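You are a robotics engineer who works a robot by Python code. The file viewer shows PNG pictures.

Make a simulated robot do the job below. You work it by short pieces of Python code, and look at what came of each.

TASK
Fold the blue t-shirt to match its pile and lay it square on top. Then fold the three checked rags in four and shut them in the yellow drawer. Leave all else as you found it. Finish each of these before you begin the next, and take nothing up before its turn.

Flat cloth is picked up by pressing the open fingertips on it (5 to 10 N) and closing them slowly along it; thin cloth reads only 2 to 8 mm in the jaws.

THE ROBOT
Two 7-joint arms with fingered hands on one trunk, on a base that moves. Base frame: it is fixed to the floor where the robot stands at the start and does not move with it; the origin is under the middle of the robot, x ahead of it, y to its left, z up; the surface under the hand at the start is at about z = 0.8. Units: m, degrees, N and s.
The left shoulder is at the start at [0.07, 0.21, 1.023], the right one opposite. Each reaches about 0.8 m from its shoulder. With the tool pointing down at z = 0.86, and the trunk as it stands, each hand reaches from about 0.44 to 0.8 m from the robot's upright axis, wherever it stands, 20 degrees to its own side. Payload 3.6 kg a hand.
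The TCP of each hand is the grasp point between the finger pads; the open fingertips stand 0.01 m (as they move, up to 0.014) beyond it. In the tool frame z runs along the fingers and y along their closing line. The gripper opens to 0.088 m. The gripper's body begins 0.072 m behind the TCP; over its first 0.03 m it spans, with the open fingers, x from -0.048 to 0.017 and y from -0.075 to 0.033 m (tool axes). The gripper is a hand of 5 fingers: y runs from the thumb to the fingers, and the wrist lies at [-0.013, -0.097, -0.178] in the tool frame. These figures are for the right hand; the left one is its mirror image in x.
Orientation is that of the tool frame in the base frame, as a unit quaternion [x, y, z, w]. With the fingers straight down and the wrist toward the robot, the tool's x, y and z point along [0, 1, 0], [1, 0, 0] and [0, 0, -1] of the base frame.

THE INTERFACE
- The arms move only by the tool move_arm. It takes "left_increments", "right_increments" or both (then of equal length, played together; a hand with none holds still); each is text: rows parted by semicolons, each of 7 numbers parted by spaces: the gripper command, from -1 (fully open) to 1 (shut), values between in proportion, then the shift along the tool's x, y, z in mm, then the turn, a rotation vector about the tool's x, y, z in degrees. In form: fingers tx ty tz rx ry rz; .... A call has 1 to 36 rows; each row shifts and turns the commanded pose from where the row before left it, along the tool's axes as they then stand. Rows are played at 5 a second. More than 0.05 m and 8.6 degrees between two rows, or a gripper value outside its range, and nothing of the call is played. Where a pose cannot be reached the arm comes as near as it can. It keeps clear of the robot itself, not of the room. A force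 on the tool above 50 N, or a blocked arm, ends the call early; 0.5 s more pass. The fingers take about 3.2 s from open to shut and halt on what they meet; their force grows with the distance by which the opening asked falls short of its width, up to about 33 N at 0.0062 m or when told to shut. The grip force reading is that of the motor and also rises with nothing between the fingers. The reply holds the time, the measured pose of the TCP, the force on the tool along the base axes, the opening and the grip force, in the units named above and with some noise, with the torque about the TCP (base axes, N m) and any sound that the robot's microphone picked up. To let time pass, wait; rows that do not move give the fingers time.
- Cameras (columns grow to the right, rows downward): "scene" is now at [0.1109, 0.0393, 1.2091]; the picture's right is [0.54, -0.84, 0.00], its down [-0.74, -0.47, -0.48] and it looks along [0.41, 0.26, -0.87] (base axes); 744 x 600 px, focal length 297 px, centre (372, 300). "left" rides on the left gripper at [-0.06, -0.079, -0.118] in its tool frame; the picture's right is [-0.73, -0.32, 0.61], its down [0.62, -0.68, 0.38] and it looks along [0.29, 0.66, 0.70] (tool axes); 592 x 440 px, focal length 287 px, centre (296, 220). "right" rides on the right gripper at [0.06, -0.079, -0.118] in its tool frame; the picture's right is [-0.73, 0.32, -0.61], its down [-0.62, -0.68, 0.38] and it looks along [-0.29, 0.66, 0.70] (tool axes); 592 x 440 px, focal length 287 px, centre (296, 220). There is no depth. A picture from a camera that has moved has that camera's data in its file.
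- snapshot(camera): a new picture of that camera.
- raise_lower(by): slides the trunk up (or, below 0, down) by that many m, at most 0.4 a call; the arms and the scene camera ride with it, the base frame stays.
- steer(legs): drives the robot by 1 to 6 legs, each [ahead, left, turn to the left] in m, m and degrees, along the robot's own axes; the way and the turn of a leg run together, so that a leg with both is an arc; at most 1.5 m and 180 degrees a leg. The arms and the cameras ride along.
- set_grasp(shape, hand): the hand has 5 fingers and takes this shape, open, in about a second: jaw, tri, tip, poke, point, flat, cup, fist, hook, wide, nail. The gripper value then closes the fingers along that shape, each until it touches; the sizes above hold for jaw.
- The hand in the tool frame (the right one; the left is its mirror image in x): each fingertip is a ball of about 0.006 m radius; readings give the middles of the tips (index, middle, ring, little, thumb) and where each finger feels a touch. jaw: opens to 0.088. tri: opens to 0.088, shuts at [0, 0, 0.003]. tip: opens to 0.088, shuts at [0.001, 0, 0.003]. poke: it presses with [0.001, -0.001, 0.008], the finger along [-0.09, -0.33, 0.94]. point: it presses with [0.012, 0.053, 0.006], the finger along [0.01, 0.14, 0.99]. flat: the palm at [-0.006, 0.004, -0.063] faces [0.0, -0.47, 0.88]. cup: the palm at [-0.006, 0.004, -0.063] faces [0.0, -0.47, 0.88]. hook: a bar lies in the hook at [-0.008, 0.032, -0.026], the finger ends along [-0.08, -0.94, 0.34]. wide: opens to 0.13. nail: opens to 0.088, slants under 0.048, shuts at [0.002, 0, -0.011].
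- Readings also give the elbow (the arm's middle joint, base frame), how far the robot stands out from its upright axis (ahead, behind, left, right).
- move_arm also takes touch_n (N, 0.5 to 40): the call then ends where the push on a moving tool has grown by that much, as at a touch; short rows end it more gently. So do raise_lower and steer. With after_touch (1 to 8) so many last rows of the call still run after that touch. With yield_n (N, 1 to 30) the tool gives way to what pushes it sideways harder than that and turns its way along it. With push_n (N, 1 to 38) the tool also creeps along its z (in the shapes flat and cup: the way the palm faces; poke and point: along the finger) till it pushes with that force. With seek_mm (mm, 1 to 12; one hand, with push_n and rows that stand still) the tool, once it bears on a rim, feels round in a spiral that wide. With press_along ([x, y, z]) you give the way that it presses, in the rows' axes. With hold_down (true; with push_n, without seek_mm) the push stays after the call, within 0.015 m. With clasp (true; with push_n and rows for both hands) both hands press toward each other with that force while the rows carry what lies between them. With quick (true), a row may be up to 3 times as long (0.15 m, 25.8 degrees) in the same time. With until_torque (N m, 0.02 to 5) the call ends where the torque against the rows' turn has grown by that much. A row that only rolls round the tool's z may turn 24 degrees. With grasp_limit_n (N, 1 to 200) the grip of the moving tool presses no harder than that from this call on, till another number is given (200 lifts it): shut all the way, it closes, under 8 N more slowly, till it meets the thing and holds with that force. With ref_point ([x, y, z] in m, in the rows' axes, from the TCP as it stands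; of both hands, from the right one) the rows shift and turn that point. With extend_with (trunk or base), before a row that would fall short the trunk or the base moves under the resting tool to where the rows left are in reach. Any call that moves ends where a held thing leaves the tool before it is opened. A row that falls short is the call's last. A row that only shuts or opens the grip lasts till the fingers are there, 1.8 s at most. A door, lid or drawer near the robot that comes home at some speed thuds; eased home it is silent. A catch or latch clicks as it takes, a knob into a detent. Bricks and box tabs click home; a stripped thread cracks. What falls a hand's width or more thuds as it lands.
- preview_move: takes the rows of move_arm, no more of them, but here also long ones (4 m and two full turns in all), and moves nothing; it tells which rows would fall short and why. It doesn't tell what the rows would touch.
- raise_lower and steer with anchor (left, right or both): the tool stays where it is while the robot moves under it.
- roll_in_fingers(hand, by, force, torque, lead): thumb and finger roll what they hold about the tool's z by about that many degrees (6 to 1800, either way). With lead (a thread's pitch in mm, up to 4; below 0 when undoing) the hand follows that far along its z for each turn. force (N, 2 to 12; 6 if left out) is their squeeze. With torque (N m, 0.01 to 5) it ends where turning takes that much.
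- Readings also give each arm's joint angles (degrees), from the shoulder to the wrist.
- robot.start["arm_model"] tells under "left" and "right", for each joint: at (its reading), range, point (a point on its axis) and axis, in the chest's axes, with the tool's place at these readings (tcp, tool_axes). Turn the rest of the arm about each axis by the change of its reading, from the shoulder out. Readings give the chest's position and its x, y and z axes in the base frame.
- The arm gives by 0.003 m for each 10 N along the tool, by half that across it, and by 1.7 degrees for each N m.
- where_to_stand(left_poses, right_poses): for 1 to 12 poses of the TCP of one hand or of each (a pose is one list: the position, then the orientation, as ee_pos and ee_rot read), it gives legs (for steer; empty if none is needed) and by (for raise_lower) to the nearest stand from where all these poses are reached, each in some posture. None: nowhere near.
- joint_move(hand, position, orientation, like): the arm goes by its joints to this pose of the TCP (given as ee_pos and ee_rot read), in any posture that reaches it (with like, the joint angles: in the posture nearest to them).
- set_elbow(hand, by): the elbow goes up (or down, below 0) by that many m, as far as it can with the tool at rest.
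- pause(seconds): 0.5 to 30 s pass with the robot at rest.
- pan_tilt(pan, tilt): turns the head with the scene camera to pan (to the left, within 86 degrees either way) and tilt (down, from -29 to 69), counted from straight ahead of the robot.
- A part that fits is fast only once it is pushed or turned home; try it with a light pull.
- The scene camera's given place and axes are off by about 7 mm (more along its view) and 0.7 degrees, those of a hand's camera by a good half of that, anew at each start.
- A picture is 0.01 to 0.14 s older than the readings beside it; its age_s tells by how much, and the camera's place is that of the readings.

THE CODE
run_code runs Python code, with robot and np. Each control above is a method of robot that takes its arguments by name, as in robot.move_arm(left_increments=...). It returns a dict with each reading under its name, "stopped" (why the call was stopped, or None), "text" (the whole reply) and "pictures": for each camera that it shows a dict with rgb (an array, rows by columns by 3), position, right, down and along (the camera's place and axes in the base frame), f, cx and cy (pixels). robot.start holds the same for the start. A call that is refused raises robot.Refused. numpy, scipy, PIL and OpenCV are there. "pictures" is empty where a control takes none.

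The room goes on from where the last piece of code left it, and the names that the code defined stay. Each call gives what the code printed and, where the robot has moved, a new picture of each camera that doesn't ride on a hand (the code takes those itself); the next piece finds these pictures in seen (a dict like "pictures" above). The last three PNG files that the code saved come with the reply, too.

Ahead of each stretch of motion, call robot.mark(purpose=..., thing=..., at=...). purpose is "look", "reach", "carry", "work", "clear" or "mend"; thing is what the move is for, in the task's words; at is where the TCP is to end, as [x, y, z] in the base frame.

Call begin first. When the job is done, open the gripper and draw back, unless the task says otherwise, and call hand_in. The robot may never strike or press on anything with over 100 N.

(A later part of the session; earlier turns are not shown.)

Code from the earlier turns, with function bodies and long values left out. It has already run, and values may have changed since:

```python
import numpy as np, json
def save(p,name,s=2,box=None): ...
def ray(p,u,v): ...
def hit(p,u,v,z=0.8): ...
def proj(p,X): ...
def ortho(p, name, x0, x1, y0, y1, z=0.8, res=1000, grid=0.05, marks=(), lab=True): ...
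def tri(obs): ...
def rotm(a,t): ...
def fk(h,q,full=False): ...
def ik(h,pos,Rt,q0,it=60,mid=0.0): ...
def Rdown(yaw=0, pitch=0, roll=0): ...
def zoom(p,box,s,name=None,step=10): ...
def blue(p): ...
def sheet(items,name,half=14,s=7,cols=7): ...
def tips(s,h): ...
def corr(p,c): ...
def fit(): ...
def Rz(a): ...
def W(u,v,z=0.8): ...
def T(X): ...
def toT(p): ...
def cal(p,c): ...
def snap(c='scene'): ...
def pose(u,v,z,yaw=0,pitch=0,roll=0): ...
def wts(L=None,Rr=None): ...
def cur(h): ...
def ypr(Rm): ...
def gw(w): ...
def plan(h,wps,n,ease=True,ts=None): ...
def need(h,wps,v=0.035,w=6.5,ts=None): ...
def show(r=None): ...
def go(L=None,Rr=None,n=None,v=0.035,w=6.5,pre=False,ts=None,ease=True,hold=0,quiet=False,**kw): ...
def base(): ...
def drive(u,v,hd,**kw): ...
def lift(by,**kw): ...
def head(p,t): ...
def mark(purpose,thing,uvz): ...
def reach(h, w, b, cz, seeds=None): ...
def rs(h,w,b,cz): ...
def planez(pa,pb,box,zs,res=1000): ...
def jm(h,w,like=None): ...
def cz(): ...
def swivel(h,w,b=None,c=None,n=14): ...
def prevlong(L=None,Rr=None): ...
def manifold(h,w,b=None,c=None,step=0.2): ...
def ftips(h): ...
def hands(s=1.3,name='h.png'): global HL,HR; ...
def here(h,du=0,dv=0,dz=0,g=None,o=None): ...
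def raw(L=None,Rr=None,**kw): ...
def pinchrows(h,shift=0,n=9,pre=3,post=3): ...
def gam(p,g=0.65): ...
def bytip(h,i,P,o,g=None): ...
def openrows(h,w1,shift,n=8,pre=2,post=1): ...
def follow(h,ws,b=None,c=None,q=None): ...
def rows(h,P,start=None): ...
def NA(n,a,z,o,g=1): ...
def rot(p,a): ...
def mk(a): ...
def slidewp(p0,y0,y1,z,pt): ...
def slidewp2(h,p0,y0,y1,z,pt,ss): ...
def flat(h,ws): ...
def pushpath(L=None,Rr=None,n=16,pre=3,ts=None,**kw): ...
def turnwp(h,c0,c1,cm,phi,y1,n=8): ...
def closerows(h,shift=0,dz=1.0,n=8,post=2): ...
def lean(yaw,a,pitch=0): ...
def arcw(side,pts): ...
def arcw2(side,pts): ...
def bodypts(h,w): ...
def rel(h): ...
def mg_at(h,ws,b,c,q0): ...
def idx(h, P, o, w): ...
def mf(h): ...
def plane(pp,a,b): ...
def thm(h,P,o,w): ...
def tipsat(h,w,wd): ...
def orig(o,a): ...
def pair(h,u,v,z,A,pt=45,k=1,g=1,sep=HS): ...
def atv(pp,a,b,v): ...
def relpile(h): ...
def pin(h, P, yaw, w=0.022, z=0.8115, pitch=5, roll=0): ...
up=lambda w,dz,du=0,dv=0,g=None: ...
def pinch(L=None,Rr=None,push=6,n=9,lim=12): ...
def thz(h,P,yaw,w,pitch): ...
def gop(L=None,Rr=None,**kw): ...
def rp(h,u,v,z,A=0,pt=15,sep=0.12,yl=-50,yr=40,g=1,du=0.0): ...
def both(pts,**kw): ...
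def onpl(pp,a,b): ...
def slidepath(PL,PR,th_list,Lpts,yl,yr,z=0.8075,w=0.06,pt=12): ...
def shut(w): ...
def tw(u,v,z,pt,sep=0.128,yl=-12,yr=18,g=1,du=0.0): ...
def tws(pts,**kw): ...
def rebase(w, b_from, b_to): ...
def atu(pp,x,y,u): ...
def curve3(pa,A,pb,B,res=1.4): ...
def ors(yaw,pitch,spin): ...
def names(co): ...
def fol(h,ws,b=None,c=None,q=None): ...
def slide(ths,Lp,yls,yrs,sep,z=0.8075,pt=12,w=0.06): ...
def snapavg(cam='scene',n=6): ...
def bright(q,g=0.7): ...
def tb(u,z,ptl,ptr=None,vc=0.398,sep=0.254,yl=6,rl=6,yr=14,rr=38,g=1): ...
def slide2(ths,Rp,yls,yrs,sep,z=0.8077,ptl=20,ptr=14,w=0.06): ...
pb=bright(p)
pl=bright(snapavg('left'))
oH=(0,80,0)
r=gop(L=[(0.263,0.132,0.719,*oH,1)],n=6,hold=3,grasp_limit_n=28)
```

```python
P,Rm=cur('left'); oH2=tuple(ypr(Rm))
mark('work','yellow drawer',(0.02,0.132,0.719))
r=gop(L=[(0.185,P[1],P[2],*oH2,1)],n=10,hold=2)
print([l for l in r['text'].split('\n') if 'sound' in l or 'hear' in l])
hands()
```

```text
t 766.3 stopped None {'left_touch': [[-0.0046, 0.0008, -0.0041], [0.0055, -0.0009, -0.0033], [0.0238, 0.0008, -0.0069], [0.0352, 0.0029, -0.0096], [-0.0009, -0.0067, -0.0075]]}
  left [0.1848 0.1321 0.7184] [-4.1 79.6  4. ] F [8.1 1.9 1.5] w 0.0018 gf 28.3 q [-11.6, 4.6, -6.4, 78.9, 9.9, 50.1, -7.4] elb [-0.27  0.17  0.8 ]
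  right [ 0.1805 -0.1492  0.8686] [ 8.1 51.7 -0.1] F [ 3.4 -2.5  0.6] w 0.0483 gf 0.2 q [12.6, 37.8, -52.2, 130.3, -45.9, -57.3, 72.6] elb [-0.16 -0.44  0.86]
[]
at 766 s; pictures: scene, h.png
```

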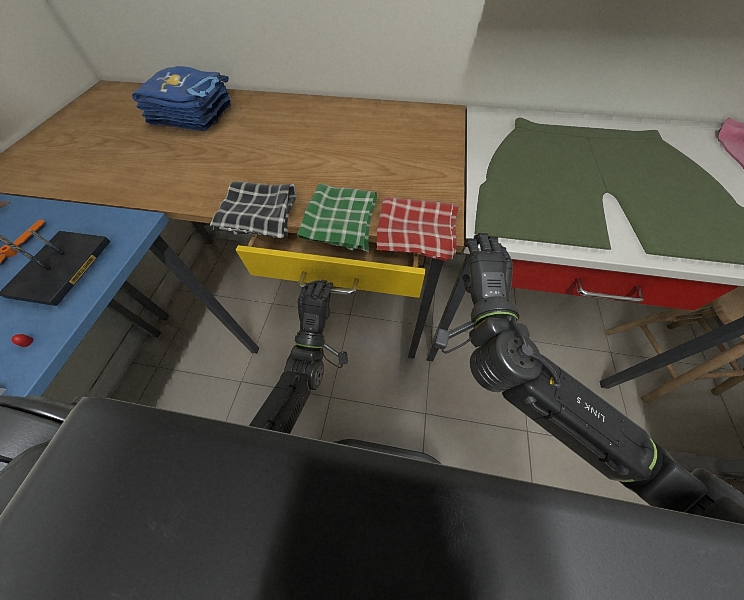

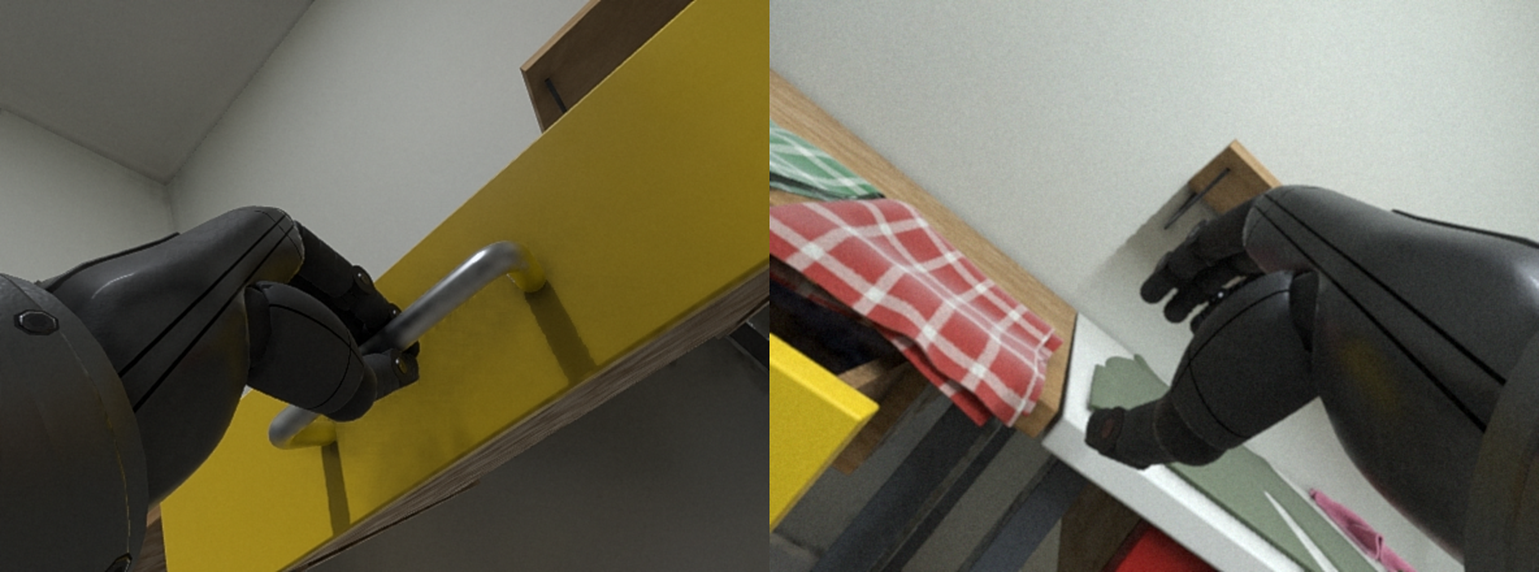

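```python
P,Rm=cur('left'); oH2=tuple(ypr(Rm))
r=gop(L=[(-0.015,P[1],P[2],*oH2,1)],n=30,ease=False,touch_n=9)
p=snapavg('scene'); pb=bright(p); zoom(pb,(190,170,480,420),4,'z.png'); hands()
```

```text
t 774.6 stopped None {'left_touch': [[-0.0047, 0.0003, -0.0035], None, [0.0246, 0.0002, -0.0073], [0.0361, 0.0024, -0.0113], [-0.0008, -0.0066, -0.006]]}
  left [-0.0129  0.131   0.7191] [-5.  79.6  5. ] F [ 8.5 -2.   3. ] w 0.0 gf 27.4 q [-41.0, 13.3, -13.9, 94.9, 18.4, 66.8, -16.5] elb [-0.41  0.21  0.86]
  right [ 0.1805 -0.1495  0.8685] [ 8.  51.8 -0. ] F [ 3.4 -2.4  0.6] w 0.0483 gf 0.1 q [12.7, 37.7, -52.1, 130.1, -45.7, -57.2, 72.6] elb [-0.16 -0.44  0.86]
at 775 s; pictures: scene, z.png, h.png
```

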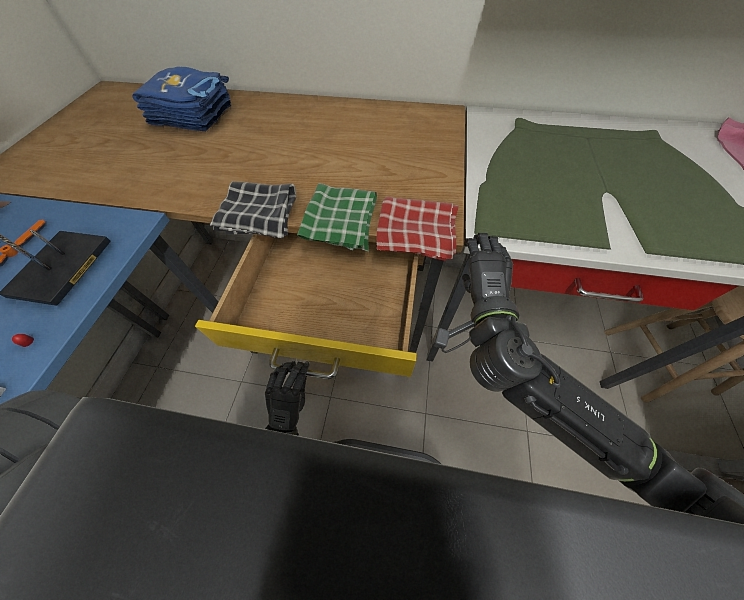

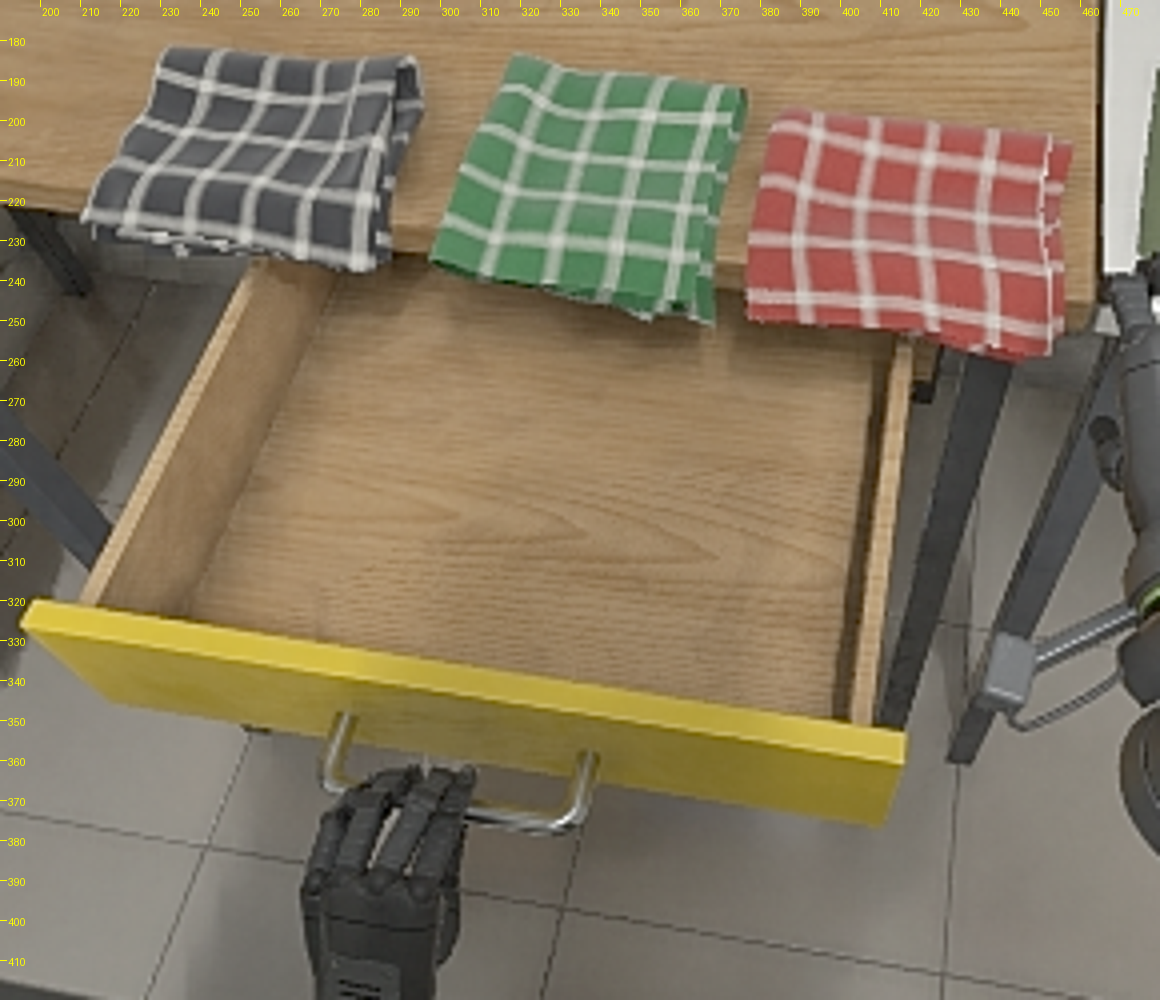

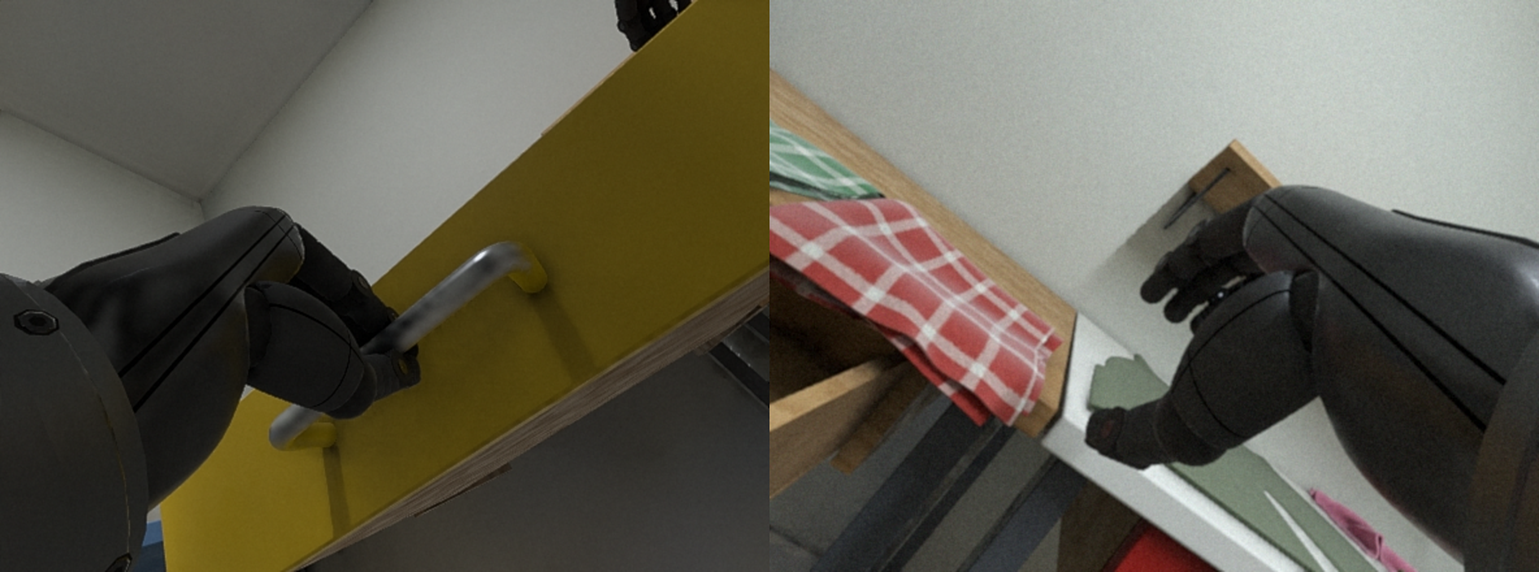

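```python
pr=bright(snapavg('right')); zoom(pr,(0,180,220,400),5,'zr.png')
for nm,q in [('front TL outer',(195,325.5)),('front TR outer',(416,360.5)),('front BL',(218,345)),('front BR',(410,376))]:
    print(nm,np.round(atu(pb,*q,0.014),3))
for nm,q in [('front TL inner',(199,320)),('front TR inner',(416.5,353))]:
    print(nm,np.round(hit(pb,*q,0.765),3))
for z in (0.75,0.76):
    print('wall top',z,[np.round(hit(pb,*q,z),3).tolist() for q in [(214,321),(256,238),(403,349),(414,256),(407.5,350),(210,320)]])
for z in (0.68,0.69,0.70):
    print('floor',z,[np.round(hit(pb,*q,z),3).tolist() for q in [(237,322),(273,243),(398,348),(409,256)]])
```

```text
front TL outer [0.014 0.351 0.772]
front TR outer [ 0.014 -0.082  0.776]
front BL [0.014 0.35  0.674]
front BR [ 0.014 -0.08   0.683]
front TL inner [0.029 0.354 0.765]
front TR inner [ 0.033 -0.083  0.765]
wall top 0.75 [[0.038, 0.333, 0.75], [0.271, 0.334, 0.75], [0.043, -0.057, 0.75], [0.277, -0.055, 0.75], [0.042, -0.066, 0.75], [0.039, 0.342, 0.75]]
wall top 0.76 [[0.034, 0.326, 0.76], [0.263, 0.327, 0.76], [0.039, -0.057, 0.76], [0.268, -0.055, 0.76], [0.038, -0.066, 0.76], [0.035, 0.335, 0.76]]
floor 0.68 [[0.073, 0.328, 0.68], [0.32, 0.329, 0.68], [0.072, -0.048, 0.68], [0.334, -0.043, 0.68]]
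floor 0.69 [[0.069, 0.322, 0.69], [0.311, 0.323, 0.69], [0.068, -0.048, 0.69], [0.326, -0.043, 0.69]]
floor 0.7 [[0.065, 0.316, 0.7], [0.303, 0.317, 0.7], [0.064, -0.048, 0.7], [0.317, -0.043, 0.7]]
at 775 s; pictures: zr.png
```

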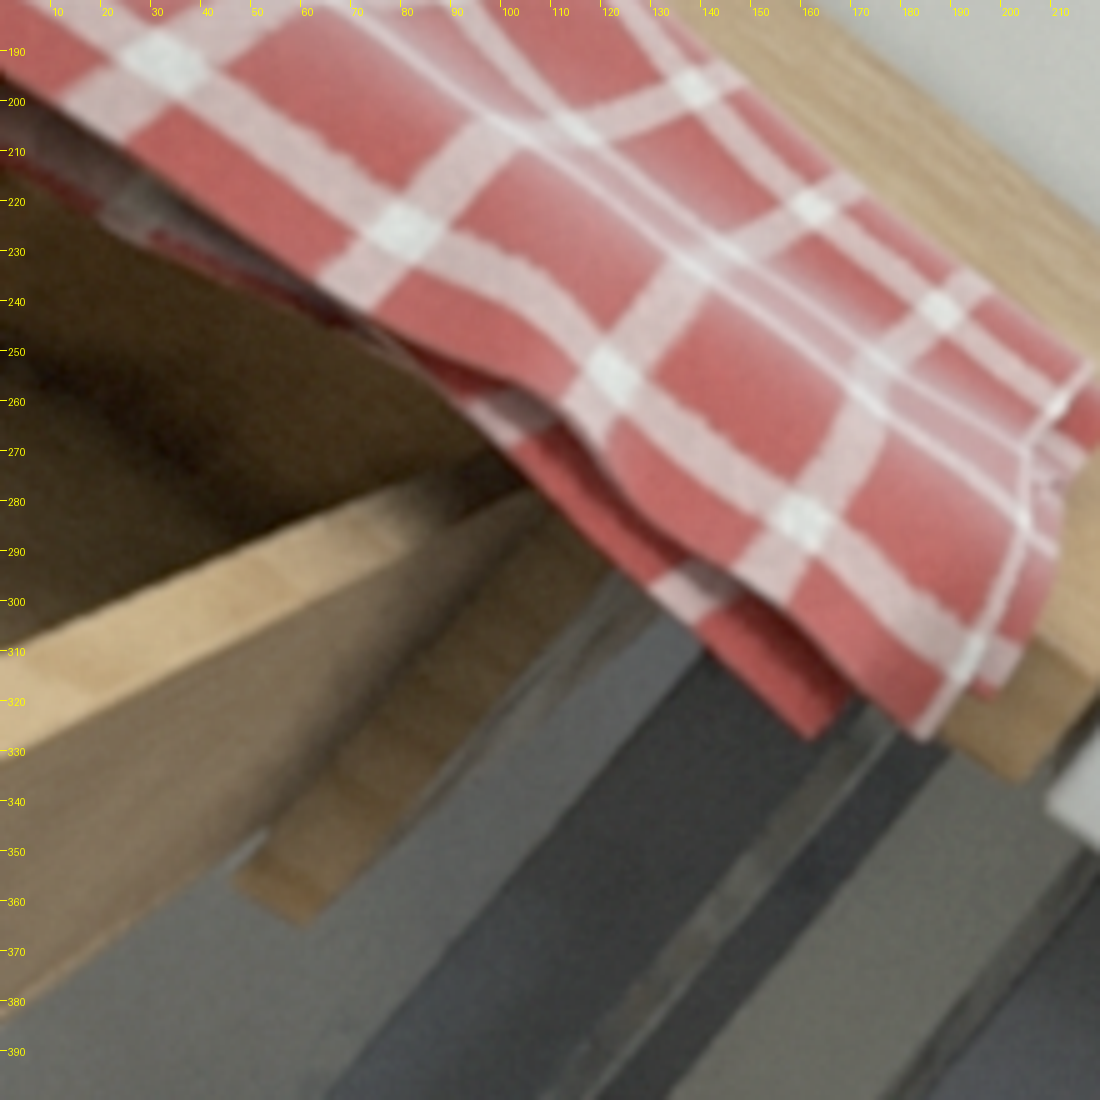

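```python
print('back junction',[np.round(hit(pr,*q,0.68),3).tolist() for q in [(5,257),(25,272),(48,288)]])
print('wall top right cam',[np.round(hit(pr,*q,0.757),3).tolist() for q in [(0,310),(70,281),(0,331),(80,290)]])
B11=(-0.305,0.13,0)
def chk(pts,b=B11,c=1.21,**kw):
    Ls,Rs=tws(pts,**kw); fol('left',Ls,b=b,c=c); fol('right',Rs,b=b,c=c)
kw=dict(sep=0.11,yl=-16,yr=20)
chk([(0.23,0.13,0.785,50),(0.27,0.13,0.80,50),(0.19,0.13,0.89,40),(0.19,0.13,0.84,35),(0.13,0.13,0.71,10),(0.235,0.13,0.70,30)],**kw)
chk([(0.23,-0.04,0.785,50),(0.27,-0.04,0.80,50),(0.17,0.0,0.90,40),(0.06,0.05,0.84,25),(0.19,0.05,0.715,15)],**kw)
chk([(0.23,0.32,0.785,50),(0.27,0.32,0.80,50),(0.17,0.28,0.90,40),(0.06,0.22,0.84,25),(0.19,0.22,0.715,15)],**kw)
```

```text
back junction [[0.382, 0.045, 0.68], [0.38, 0.02, 0.68], [0.379, -0.008, 0.68]]
wall top right cam [[0.205, -0.051, 0.757], [0.266, -0.051, 0.757], [0.193, -0.062, 0.757], [0.263, -0.061, 0.757]]
left [0.23, 0.185, 0.785, -16.0, 50.0, 0.0] [ -3   3 -19  84  27   7 -25] err 0.000 mg 25 elb [-0.22  0.34  0.9 ] wr [0.04 0.25 0.83] pin 0.42
   left [0.27, 0.185, 0.8, -16.0, 50.0, 0.0] [  4   2 -19  80  31   5 -28] err 0.000 mg 24 elb [-0.19  0.34  0.91] wr [0.08 0.25 0.84] pin 0.41
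   left [0.19, 0.185, 0.89, -16.0, 40.0, 0.0] [ -9   2 -19 117  -6 -31   5] err 0.000 mg 25 elb [-0.26  0.34  0.9 ] wr [0.01 0.25 0.96] pin 0.42
   left [0.19, 0.185, 0.84, -16.0, 35.0, 0.0] [ -6   9 -25 110 -15 -31  21] err 0.000 mg 32 elb [-0.24  0.38  0.9 ] wr [0.02 0.25 0.93] pin 0.41
   left [0.13, 0.185, 0.71, -16.0, 10.0, 0.0] [ -2  14 -36  98 -11 -45  30] err 0.000 mg 36 elb [-0.22  0.4   0.91] wr [0.01 0.23 0.87] pin 0.40
   left [0.235, 0.185, 0.7, -16.0, 30.0, 0.0] [  6   5 -26  72 -33 -11  43] err 0.000 mg 27 elb [-0.18  0.35  0.91] wr [0.07 0.24 0.81] pin 0.41
right [0.23, 0.075, 0.785, 20.0, 50.0, 0.0] [ 15  26 -56  84 -88 -30 121] err 0.000 mg 48 elb [-0.15 -0.19  0.94] wr [ 0.05 -0.    0.83]
   right [0.27, 0.075, 0.8, 20.0, 50.0, 0.0] [ 20  24 -55  79 -85 -27 120] err 0.000 mg 46 elb [-0.12 -0.18  0.94] wr [ 0.09 -0.    0.84]
   right [0.19, 0.075, 0.89, 20.0, 40.0, 0.0] [ 16  36 -54 117 -31 -42  67] err 0.000 mg 27 elb [-0.15 -0.24  0.96] wr [ 0.02 -0.    0.96]
   right [0.19, 0.075, 0.84, 20.0, 35.0, 0.0] [ 13  33 -53 110 -29 -39  65] err 0.000 mg 34 elb [-0.16 -0.23  0.95] wr [0.02 0.   0.93]
   right [0.13, 0.075, 0.71, 20.0, 10.0, 0.0] [ 14  29 -60  98 -10 -46  54] err 0.000 mg 34 elb [-0.15 -0.21  0.94] wr [0.02 0.02 0.87]
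   right [0.235, 0.075, 0.7, 20.0, 30.0, 0.0] [ 12  14 -41  72 -45 -14  69] err 0.000 mg 37 elb [-0.15 -0.14  0.92] wr [0.08 0.   0.81]
left [0.23, 0.015, 0.785, -16.0, 50.0, 0.0] [  7 -14 -33  63  57  23 -62] err 0.000 mg 9 elb [-0.18  0.25  0.92] wr [0.04 0.08 0.83] pin 0.49
   left [0.27, 0.015, 0.8, -16.0, 50.0, 0.0] [ 20  -7 -49  57  85  32 -69] err 0.000 mg 15 elb [-0.11  0.28  0.94] wr [0.08 0.08 0.84] pin 0.44
   left [0.17, 0.055, 0.9, -16.0, 40.0, 0.0] [  15   11  -59  109  138   55 -121] err 0.000 mg 25 elb [-0.14  0.37  0.92] wr [-0.01  0.12  0.97] pin 0.37
   left [0.06, 0.105, 0.84, -16.0, 25.0, 0.0] [  -1   20  -60  123  142   63 -127] err 0.000 mg 18 elb [-0.23  0.42  0.91] wr [-0.09  0.16  0.96] pin 0.40
   left [0.19, 0.105, 0.715, -16.0, 15.0, 0.0] [  21   13  -62   81  161   46 -119] err 0.000 mg 2 elb [-0.11  0.38  0.93] wr [0.06 0.16 0.86] pin 0.35
right [0.23, -0.095, 0.785, 20.0, 50.0, 0.0] [ 26  50 -74  83 -96 -39 154] err 0.000 mg 17 elb [-0.13 -0.3   1.02] wr [ 0.05 -0.17  0.83]
   right [0.27, -0.095, 0.8, 20.0, 50.0, 0.0] [ 34  48 -79  78 -93 -37 157] err 0.000 mg 15 elb [-0.1  -0.29  1.03] wr [ 0.09 -0.17  0.84]
   right [0.17, -0.055, 0.9, 20.0, 40.0, 0.0] [ 21  65 -63 123 -42 -36 100] err 0.000 mg 20 elb [-0.17 -0.35  1.07] wr [-0.   -0.13  0.97]
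   right [0.06, -0.005, 0.84, 20.0, 25.0, 0.0] [  6  59 -63 133 -31 -50  78] err 0.000 mg 10 elb [-0.2  -0.33  1.03] wr [-0.09 -0.07  0.96]
   right [0.19, -0.005, 0.715, 20.0, 15.0, 0.0] [ 23  39 -65  91  -8 -31  63] err 0.000 mg 49 elb [-0.12 -0.25  0.98] wr [ 0.06 -0.06  0.86]
left [0.23, 0.375, 0.785, -16.0, 50.0, 0.0] [ -2  33 -23  83  30  17   2] err 0.000 mg 56 elb [-0.22  0.5   0.95] wr [0.04 0.44 0.83] pin 0.26
   left [0.27, 0.375, 0.8, -16.0, 50.0, 0.0] [  6  33 -26  78  31  15   3] err 0.000 mg 56 elb [-0.18  0.5   0.95] wr [0.08 0.44 0.84] pin 0.24
   left [0.17, 0.335, 0.9, -16.0, 40.0, 0.0] [-17  24  -2 123  25 -26  -2] err 0.000 mg 20 elb [-0.29  0.46  0.93] wr [-0.01  0.4   0.97] pin 0.29
   left [0.06, 0.275, 0.84, -16.0, 25.0, 0.0] [-32  18 -11 134   3 -36   7] err 0.000 mg 10 elb [-0.37  0.43  0.95] wr [-0.09  0.33  0.96] pin 0.38
   left [0.19, 0.275, 0.715, -16.0, 15.0, 0.0] [  0  18 -23  92   8 -33  11] err 0.000 mg 41 elb [-0.21  0.43  0.92] wr [0.06 0.33 0.86] pin 0.33
right [0.23, 0.265, 0.785, 20.0, 50.0, 0.0] [ 25  -2 -70  59 -81 -42 113] err 0.000 mg 20 elb [-0.1  -0.04  0.94] wr [0.05 0.19 0.83]
   right [0.27, 0.265, 0.8, 20.0, 50.0, 0.0] [ 32  -4 -71  54 -78 -40 116] err 0.000 mg 19 elb [-0.07 -0.03  0.96] wr [0.09 0.19 0.84]
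   right [0.17, 0.225, 0.9, 20.0, 40.0, 0.0] [ 15   8 -59 107 -40 -52  56] err 0.000 mg 29 elb [-0.14 -0.1   0.92] wr [-0.    0.15  0.97]
   right [0.06, 0.165, 0.84, 20.0, 25.0, 0.0] [ -7  15 -53 122 -34 -56  42] err 0.000 mg 22 elb [-0.26 -0.14  0.91] wr [-0.09  0.1   0.96]
   right [0.19, 0.165, 0.715, 20.0, 15.0, 0.0] [ 17   9 -54  80 -17 -41  48] err 0.000 mg 31 elb [-0.13 -0.11  0.92] wr [0.06 0.11 0.86]
at 775 s; pictures: none, as the robot has not moved
```

```python
P,Rm=cur('left'); print(P,ypr(Rm))
mark('clear','yellow drawer',(-0.045,0.15,0.80))
o1=tuple(ypr(Rm))
gop(L=[(P[0]-0.001,P[1],P[2],*o1,gw(0.03))],n=5,quiet=True)
show()
Lw=[(-0.04,0.132,0.719,-3,79,2,gw(0.036)),(-0.06,0.133,0.728,-4,74,0,gw(0.04)),(-0.052,0.135,0.78,-10,58,0,gw(0.046))]
fol('left',Lw)
gop(L=Lw,v=0.02)
mark('reach','green checked rag',(0.225,0.19,0.78))
lift(0.11)
B11=(-0.305,0.04,0)
drive(*B11)
head(8,60)
show()
```

```text
[-0.01292057  0.13101244  0.7191    ] [-5.01087828 79.61319537  4.95602563]
t 776.8 stopped None {}
  left [-0.0175  0.1324  0.7213] [-1.5 79.8  1.4] F [0.5 1.5 3.1] w 0.03 gf 0.0 q [-41.7, 13.5, -13.9, 95.3, 18.7, 67.2, -16.1] elb [-0.41  0.21  0.86]
  right [ 0.1794 -0.1493  0.8691] [ 8.1 51.9 -0.2] F [ 3.4 -2.4  0.8] w 0.0483 gf 0.0 q [12.7, 37.7, -52.1, 130.1, -45.7, -57.2, 72.7] elb [-0.16 -0.44  0.86]
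left [-0.04, 0.132, 0.719, -3.0, 79.0, 2.0] [-44  14 -14  95  18  69 -15] err 0.000 mg 12 elb [-0.42  0.22  0.87] wr [-0.23  0.15  0.66] pin 0.66
   left [-0.06, 0.133, 0.728, -4.0, 74.0, 0.0] [-49  21 -17 102  24  65 -19] err 0.000 mg 16 elb [-0.44  0.25  0.89] wr [-0.26  0.16  0.68] pin 0.65
   left [-0.052, 0.135, 0.78, -10.0, 58.0, 0.0] [-58  44 -20 128  54  49 -43] err 0.000 mg 7 elb [-0.42  0.35  0.96] wr [-0.25  0.18  0.79] pin 0.58
t 778.8 stopped None {}
  left [-0.0529  0.1358  0.7817] [-9.8 57.8 -0.4] F [-0.   0.9  2.1] w 0.0453 gf 0.0 q [-65.3, 23.9, -5.7, 128.8, 25.6, 35.2, -17.8] elb [-0.48  0.27  0.96]
  right [ 0.1791 -0.1491  0.8693] [ 8.1 51.9 -0.2] F [ 3.4 -2.3  0.9] w 0.0483 gf 0.1 q [12.7, 37.7, -52.1, 130.1, -45.7, -57.2, 72.6] elb [-0.16 -0.44  0.86]
chest [-0.2856, -0.1154, 1.2117] None
base [-0.303  0.041  0.   ] None [0.51, 0.27, 0.4, 0.45]
t 783.5 stopped None {}
  left [-0.0526  0.2381  0.8913] [-9.7 57.8 -0.3] F [0.5 1.  2.1] w 0.0453 gf 0.0 q [-65.3, 23.9, -5.8, 129.0, 25.8, 35.2, -18.0] elb [-0.48  0.37  1.07]
  right [ 0.1797 -0.0459  0.9791] [ 8.2 51.8 -0.1] F [ 3.2 -2.3  1.1] w 0.0483 gf 0.1 q [13.1, 37.9, -52.4, 130.2, -45.5, -57.5, 72.7] elb [-0.16 -0.34  0.97]
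at 784 s; pictures: scene
```

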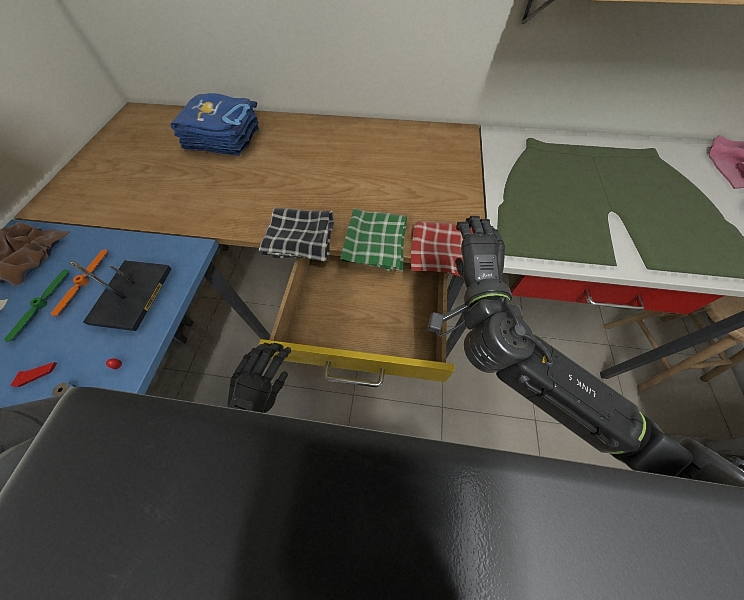

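```python
oL=(-18,53,0); oR=(19,53,0)
Lw=[(0.09,0.22,0.875,-14,52,0,gw(0.06)),(0.215,0.2,0.84,*oL,gw(0.075)),thm('left',(0.220,0.200,0.762),oL,0.08)]
Rw=[(0.195,0.02,0.91,14,52,0,gw(0.06)),(0.218,0.065,0.85,*oR,gw(0.075)),thm('right',(0.220,0.070,0.762),oR,0.08)]
fol('left',Lw); fol('right',Rw)
print(bodypts('left',Lw[-1])); print(bodypts('right',Rw[-1]))
gop(L=Lw,Rr=Rw,v=0.028)
pl=bright(snapavg('left')); pr=bright(snapavg('right'))
zoom(pl,(260,100,560,360),4,'zl.png'); zoom(pr,(30,100,330,360),4,'zr.png')
```

```text
left [0.09, 0.22, 0.875, -14.0, 52.0, 0.0] [-36  20  -6 124  33   4 -21] err 0.000 mg 20 elb [-0.38  0.35  0.96] wr [-0.1   0.28  0.91] pin 0.43
   left [0.215, 0.2, 0.84, -18.0, 53.0, 0.0] [ -8  23 -18  99  37   6 -17] err 0.000 mg 45 elb [-0.25  0.36  0.93] wr [0.03 0.27 0.87] pin 0.40
   left [0.244, 0.192, 0.801, -18.0, 53.0, 0.0] [  1  23 -26  85  38  14 -16] err 0.000 mg 46 elb [-0.2   0.36  0.93] wr [0.06 0.27 0.83] pin 0.39
right [0.195, 0.02, 0.91, 14.0, 52.0, 0.0] [  9  24 -51 112 -57 -42  76] err 0.000 mg 31 elb [-0.17 -0.27  0.93] wr [ 0.   -0.04  0.94]
   right [0.218, 0.065, 0.85, 19.0, 53.0, 0.0] [ 11  16 -52  93 -75 -32  94] err 0.000 mg 38 elb [-0.16 -0.23  0.92] wr [ 0.03 -0.01  0.88]
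   right [0.244, 0.078, 0.801, 19.0, 53.0, 0.0] [ 20  12 -61  75 -87 -36 115] err 0.000 mg 35 elb [-0.12 -0.21  0.93] wr [0.06 0.   0.83]
{'cam': [0.091, 0.179, 0.809], 'wrist': [0.057, 0.266, 0.83], 'b0': [0.152, 0.273, 0.792], 'b1': [0.213, 0.253, 0.878], 'b2': [0.131, 0.211, 0.792], 'b3': [0.193, 0.191, 0.878], 'thumb_open': [0.228, 0.197, 0.776], 'index': [0.256, 0.183, 0.815], 'little': [0.258, 0.226, 0.824]}
{'cam': [0.09, 0.089, 0.809], 'wrist': [0.059, 0.001, 0.83], 'b0': [0.153, -0.004, 0.792], 'b1': [0.214, 0.017, 0.878], 'b2': [0.132, 0.058, 0.792], 'b3': [0.193, 0.079, 0.878], 'thumb_open': [0.228, 0.073, 0.776], 'index': [0.256, 0.088, 0.815], 'little': [0.258, 0.045, 0.824]}
t 787.6 stopped None {}
  left [0.2447 0.1922 0.8006] [-18.   52.9   0. ] F [0.2 1.3 2.2] w 0.0804 gf 0.0 q [-0.4, 21.6, -23.4, 85.8, 31.6, 13.0, -11.3] elb [-0.21  0.35  0.92]
  right [0.2452 0.0782 0.8005] [19.1 53.  -0.2] F [ 2.3 -2.8  1.6] w 0.0783 gf 0.0 q [20.6, 13.3, -63.0, 75.6, -85.1, -37.8, 114.8] elb [-0.11 -0.21  0.93]
at 788 s; pictures: scene, zl.png, zr.png
```

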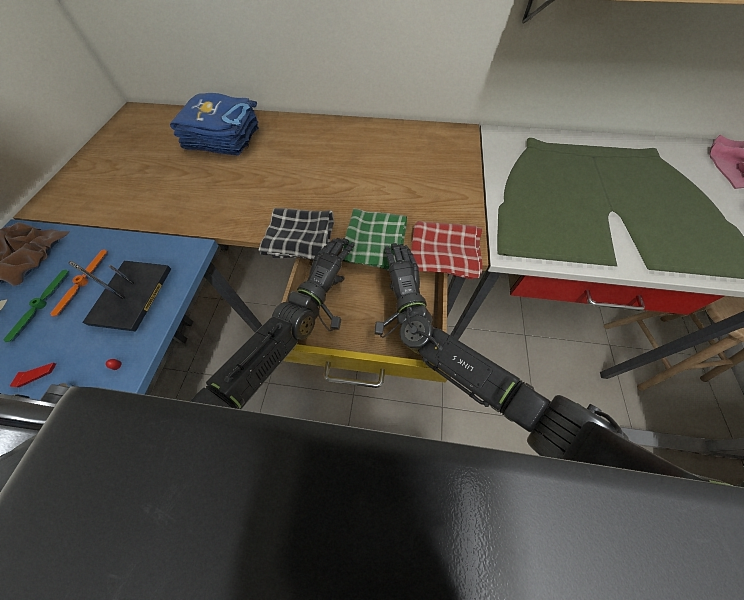

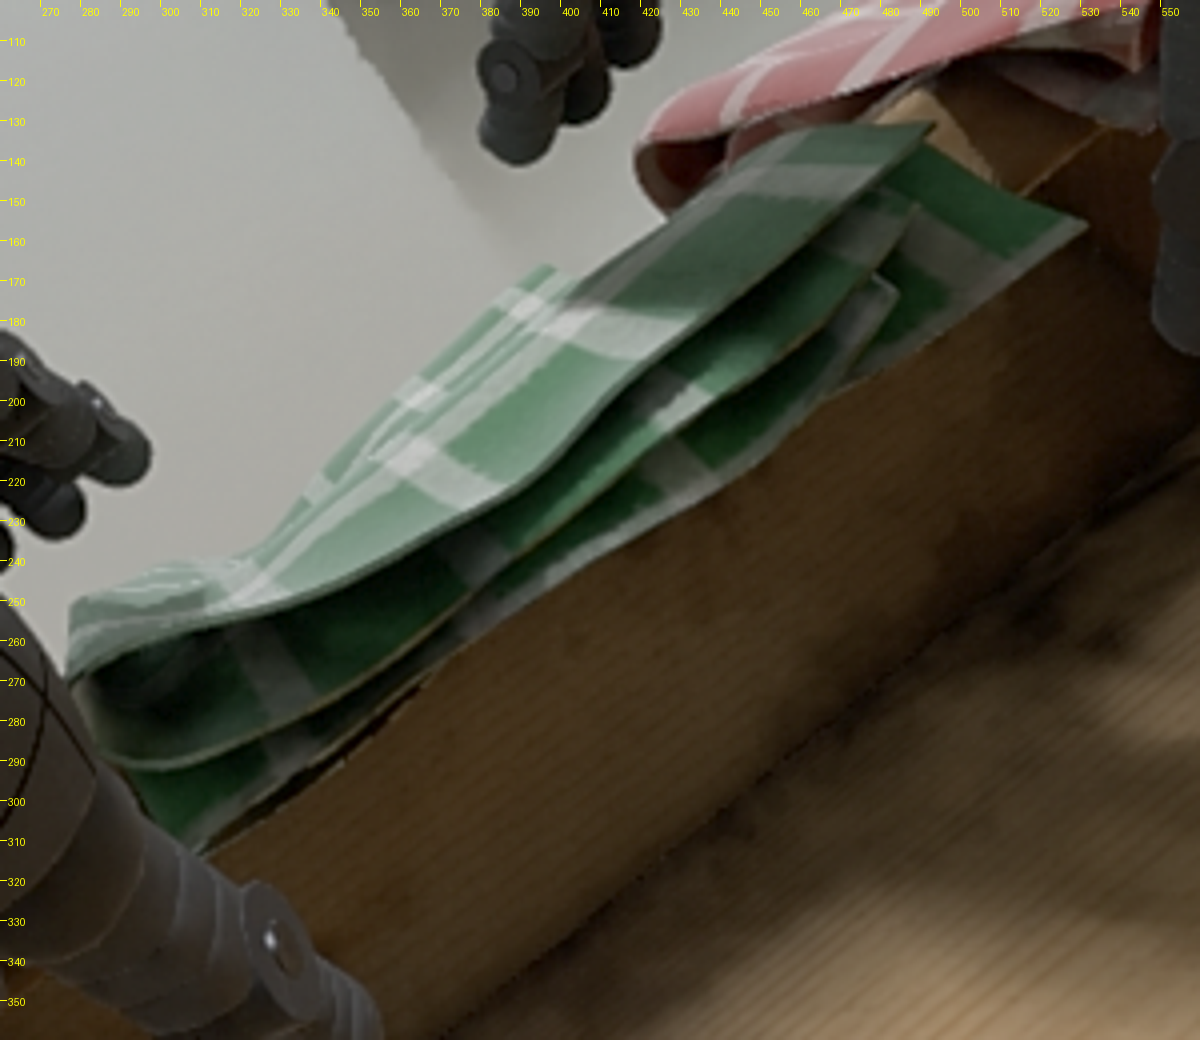

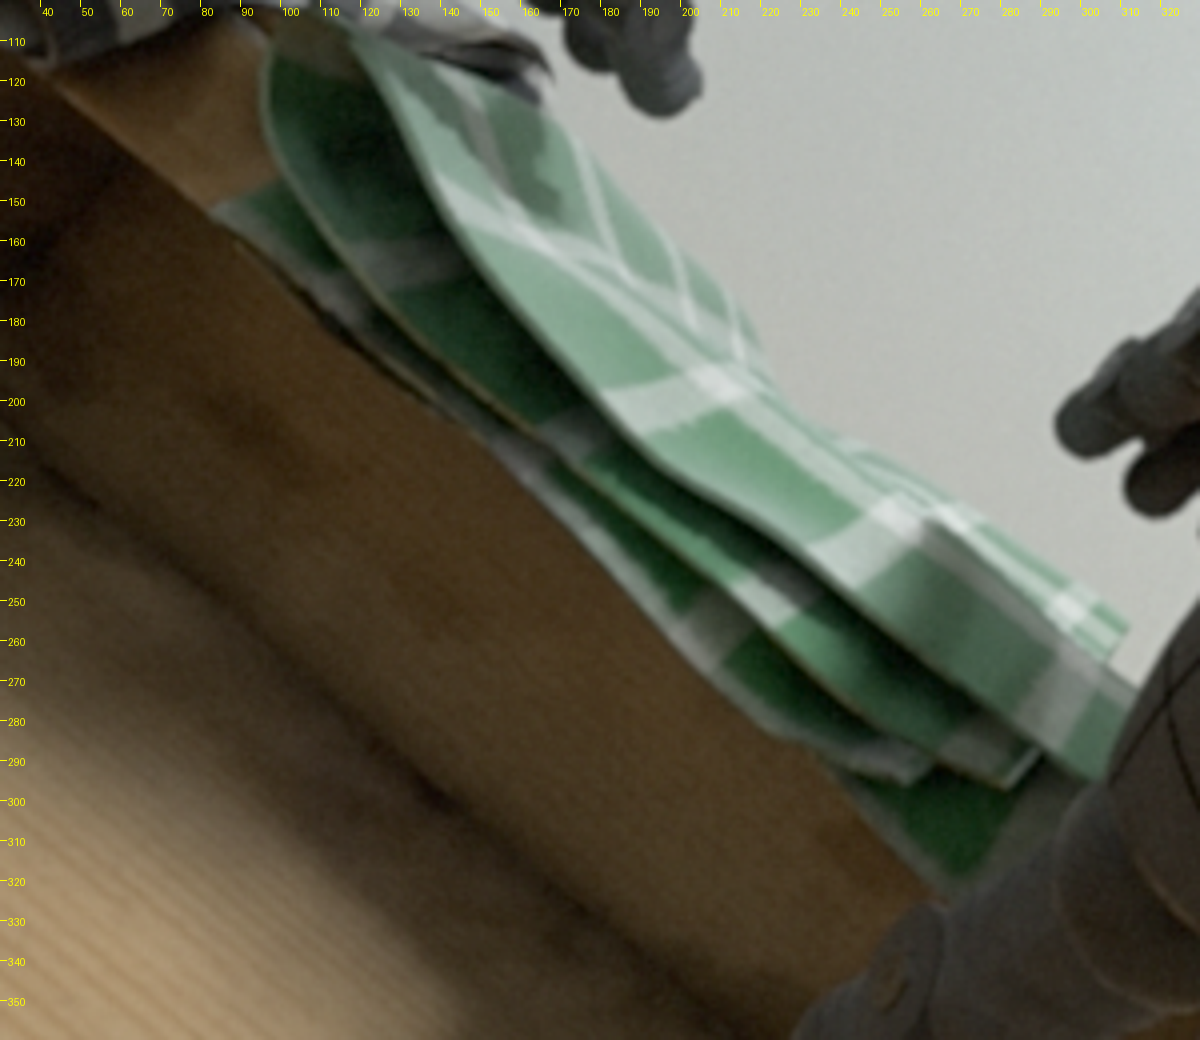

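```python
print('layer2 corner',tri([(pl,484,174),(pr,257,296)]))
print('layer3 corner',tri([(pl,489,152),(pr,282,297)]))
print('bottom left',tri([(pl,306,315),(pr,82,152)]))
print('bottom stripe',tri([(pl,438,221),(pr,204,269)]))
print('bottom stripe2',tri([(pl,331,296),(pr,111,176)]))
print('loop',tri([(pl,279,272),(pr,98,113)]))
print(ftips('left').round(3),ftips('right').round(3))
```

```text
layer2 corner (array([0.24636271, 0.08112028, 0.78012345]), [array([2.4, 2.1]), array([ 2. , -2.7])])
layer3 corner (array([0.24676912, 0.07065136, 0.78766687]), [array([2.3, 2.1]), array([ 1.9, -2.6])])
bottom left (array([0.25312883, 0.20624067, 0.77915955]), [array([1.8, 2.4]), array([ 2.3, -2.1])])
bottom stripe (array([0.25648524, 0.1130046 , 0.77265406]), [array([3.8, 3.5]), array([ 3.4, -4.2])])
bottom stripe2 (array([0.25931722, 0.1888475 , 0.77785988]), [array([1.7, 2.1]), array([ 2.1, -1.9])])
loop (array([0.23502232, 0.20066102, 0.8047047 ]), [array([5.6, 6.4]), array([ 5.5, -6.8])])
[[0.273 0.178 0.835]
 [0.276 0.192 0.835]
 [0.278 0.206 0.837]
 [0.271 0.221 0.844]
 [0.218 0.2   0.762]] [[0.272 0.093 0.835]
 [0.277 0.079 0.836]
 [0.278 0.065 0.837]
 [0.272 0.049 0.845]
 [0.221 0.069 0.762]]
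at 788 s; pictures: none, as the robot has not moved
```

```python
oL=(-18,55,0); oR=(20,55,0)
Lw=[thm('left',(0.256,0.192,0.758),oL,0.08),thm('left',(0.266,0.190,0.764),oL,0.078),thm('left',(0.265,0.190,0.790),oL,0.052)]
Rw=[thm('right',(0.256,0.088,0.758),oR,0.08),thm('right',(0.2665,0.092,0.763),oR,0.078),thm('right',(0.2655,0.092,0.789),oR,0.052)]
gop(L=Lw,Rr=Rw,n=13,ts=[0.38,0.58,1.0])
hands(); print(ftips('left')[4],ftips('right')[4])
```

```text
t 791.5 stopped None {}
  left [0.2798 0.1848 0.818 ] [-18.1  55.1   0.2] F [-0.2  1.2  1.9] w 0.0516 gf 0.0 q [5.7, 20.2, -24.9, 81.5, 31.0, 13.4, -9.9] elb [-0.18  0.35  0.92]
  right [0.2805 0.0972 0.8166] [20.2 54.9 -0.2] F [ 2.7 -2.5  1.7] w 0.0531 gf 0.2 q [26.1, 9.1, -63.3, 68.2, -87.8, -36.1, 119.6] elb [-0.09 -0.19  0.94]
[0.26396063 0.19006773 0.78902362] [0.26525838 0.09135349 0.78770289]
at 791 s; pictures: scene, h.png
```

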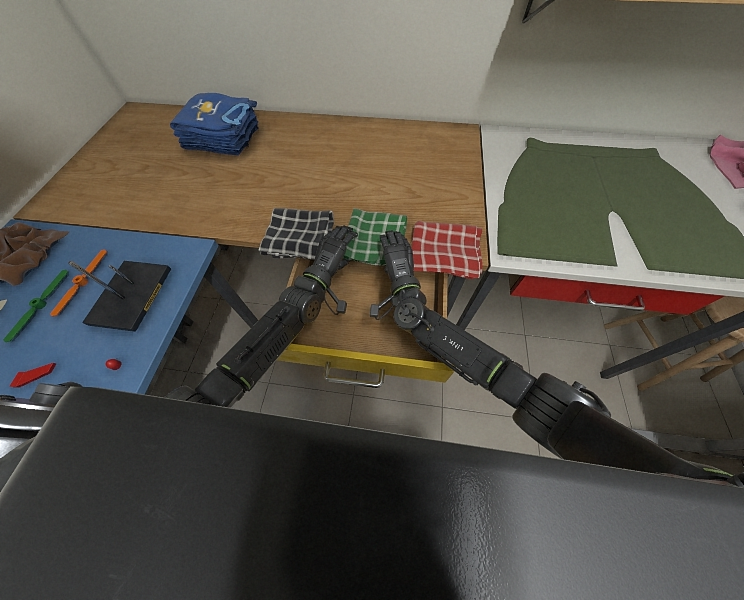

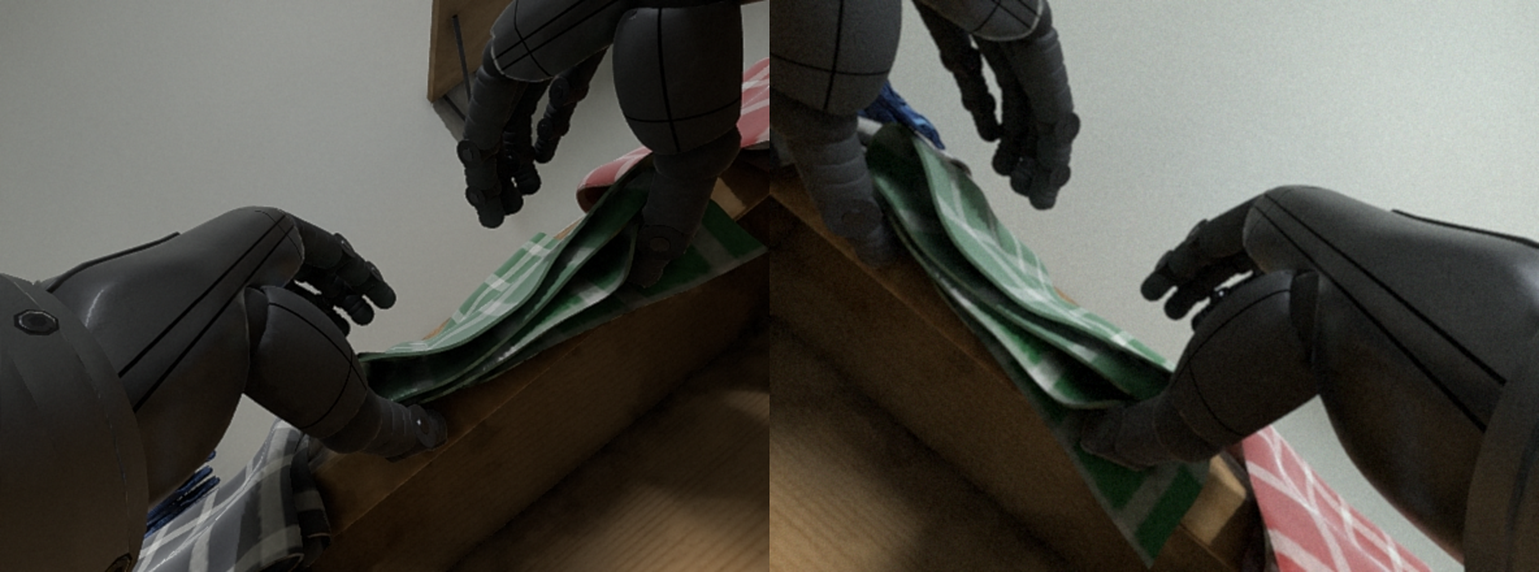

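```python
mark('mend','green checked rag',(0.28,0.097,0.817))
Rw=[thm('right',(0.256,0.089,0.778),oR,0.068),thm('right',(0.247,0.087,0.752),oR,0.086),thm('right',(0.272,0.093,0.747),oR,0.086)]
gop(Rr=Rw,n=13,ts=[0.25,0.62,1.0])
hands(); print(ftips('left')[4],ftips('right')[4])
```

```text
t 794.4 stopped None {}
  left [0.2798 0.1848 0.818 ] [-18.1  55.1   0.2] F [-0.  1.  2.] w 0.0516 gf 0.0 q [5.7, 20.1, -24.8, 81.6, 31.0, 13.4, -10.0] elb [-0.18  0.35  0.92]
  right [0.2962 0.102  0.7887] [19.6 55.   0.7] F [ 2.5 -2.7  1.9] w 0.0846 gf 0.0 q [30.2, 4.5, -67.6, 54.2, -95.1, -38.8, 133.6] elb [-0.07 -0.17  0.95]
[0.26396063 0.19006773 0.78902362] [0.2691478  0.09255195 0.74686553]
at 794 s; pictures: scene, h.png
```

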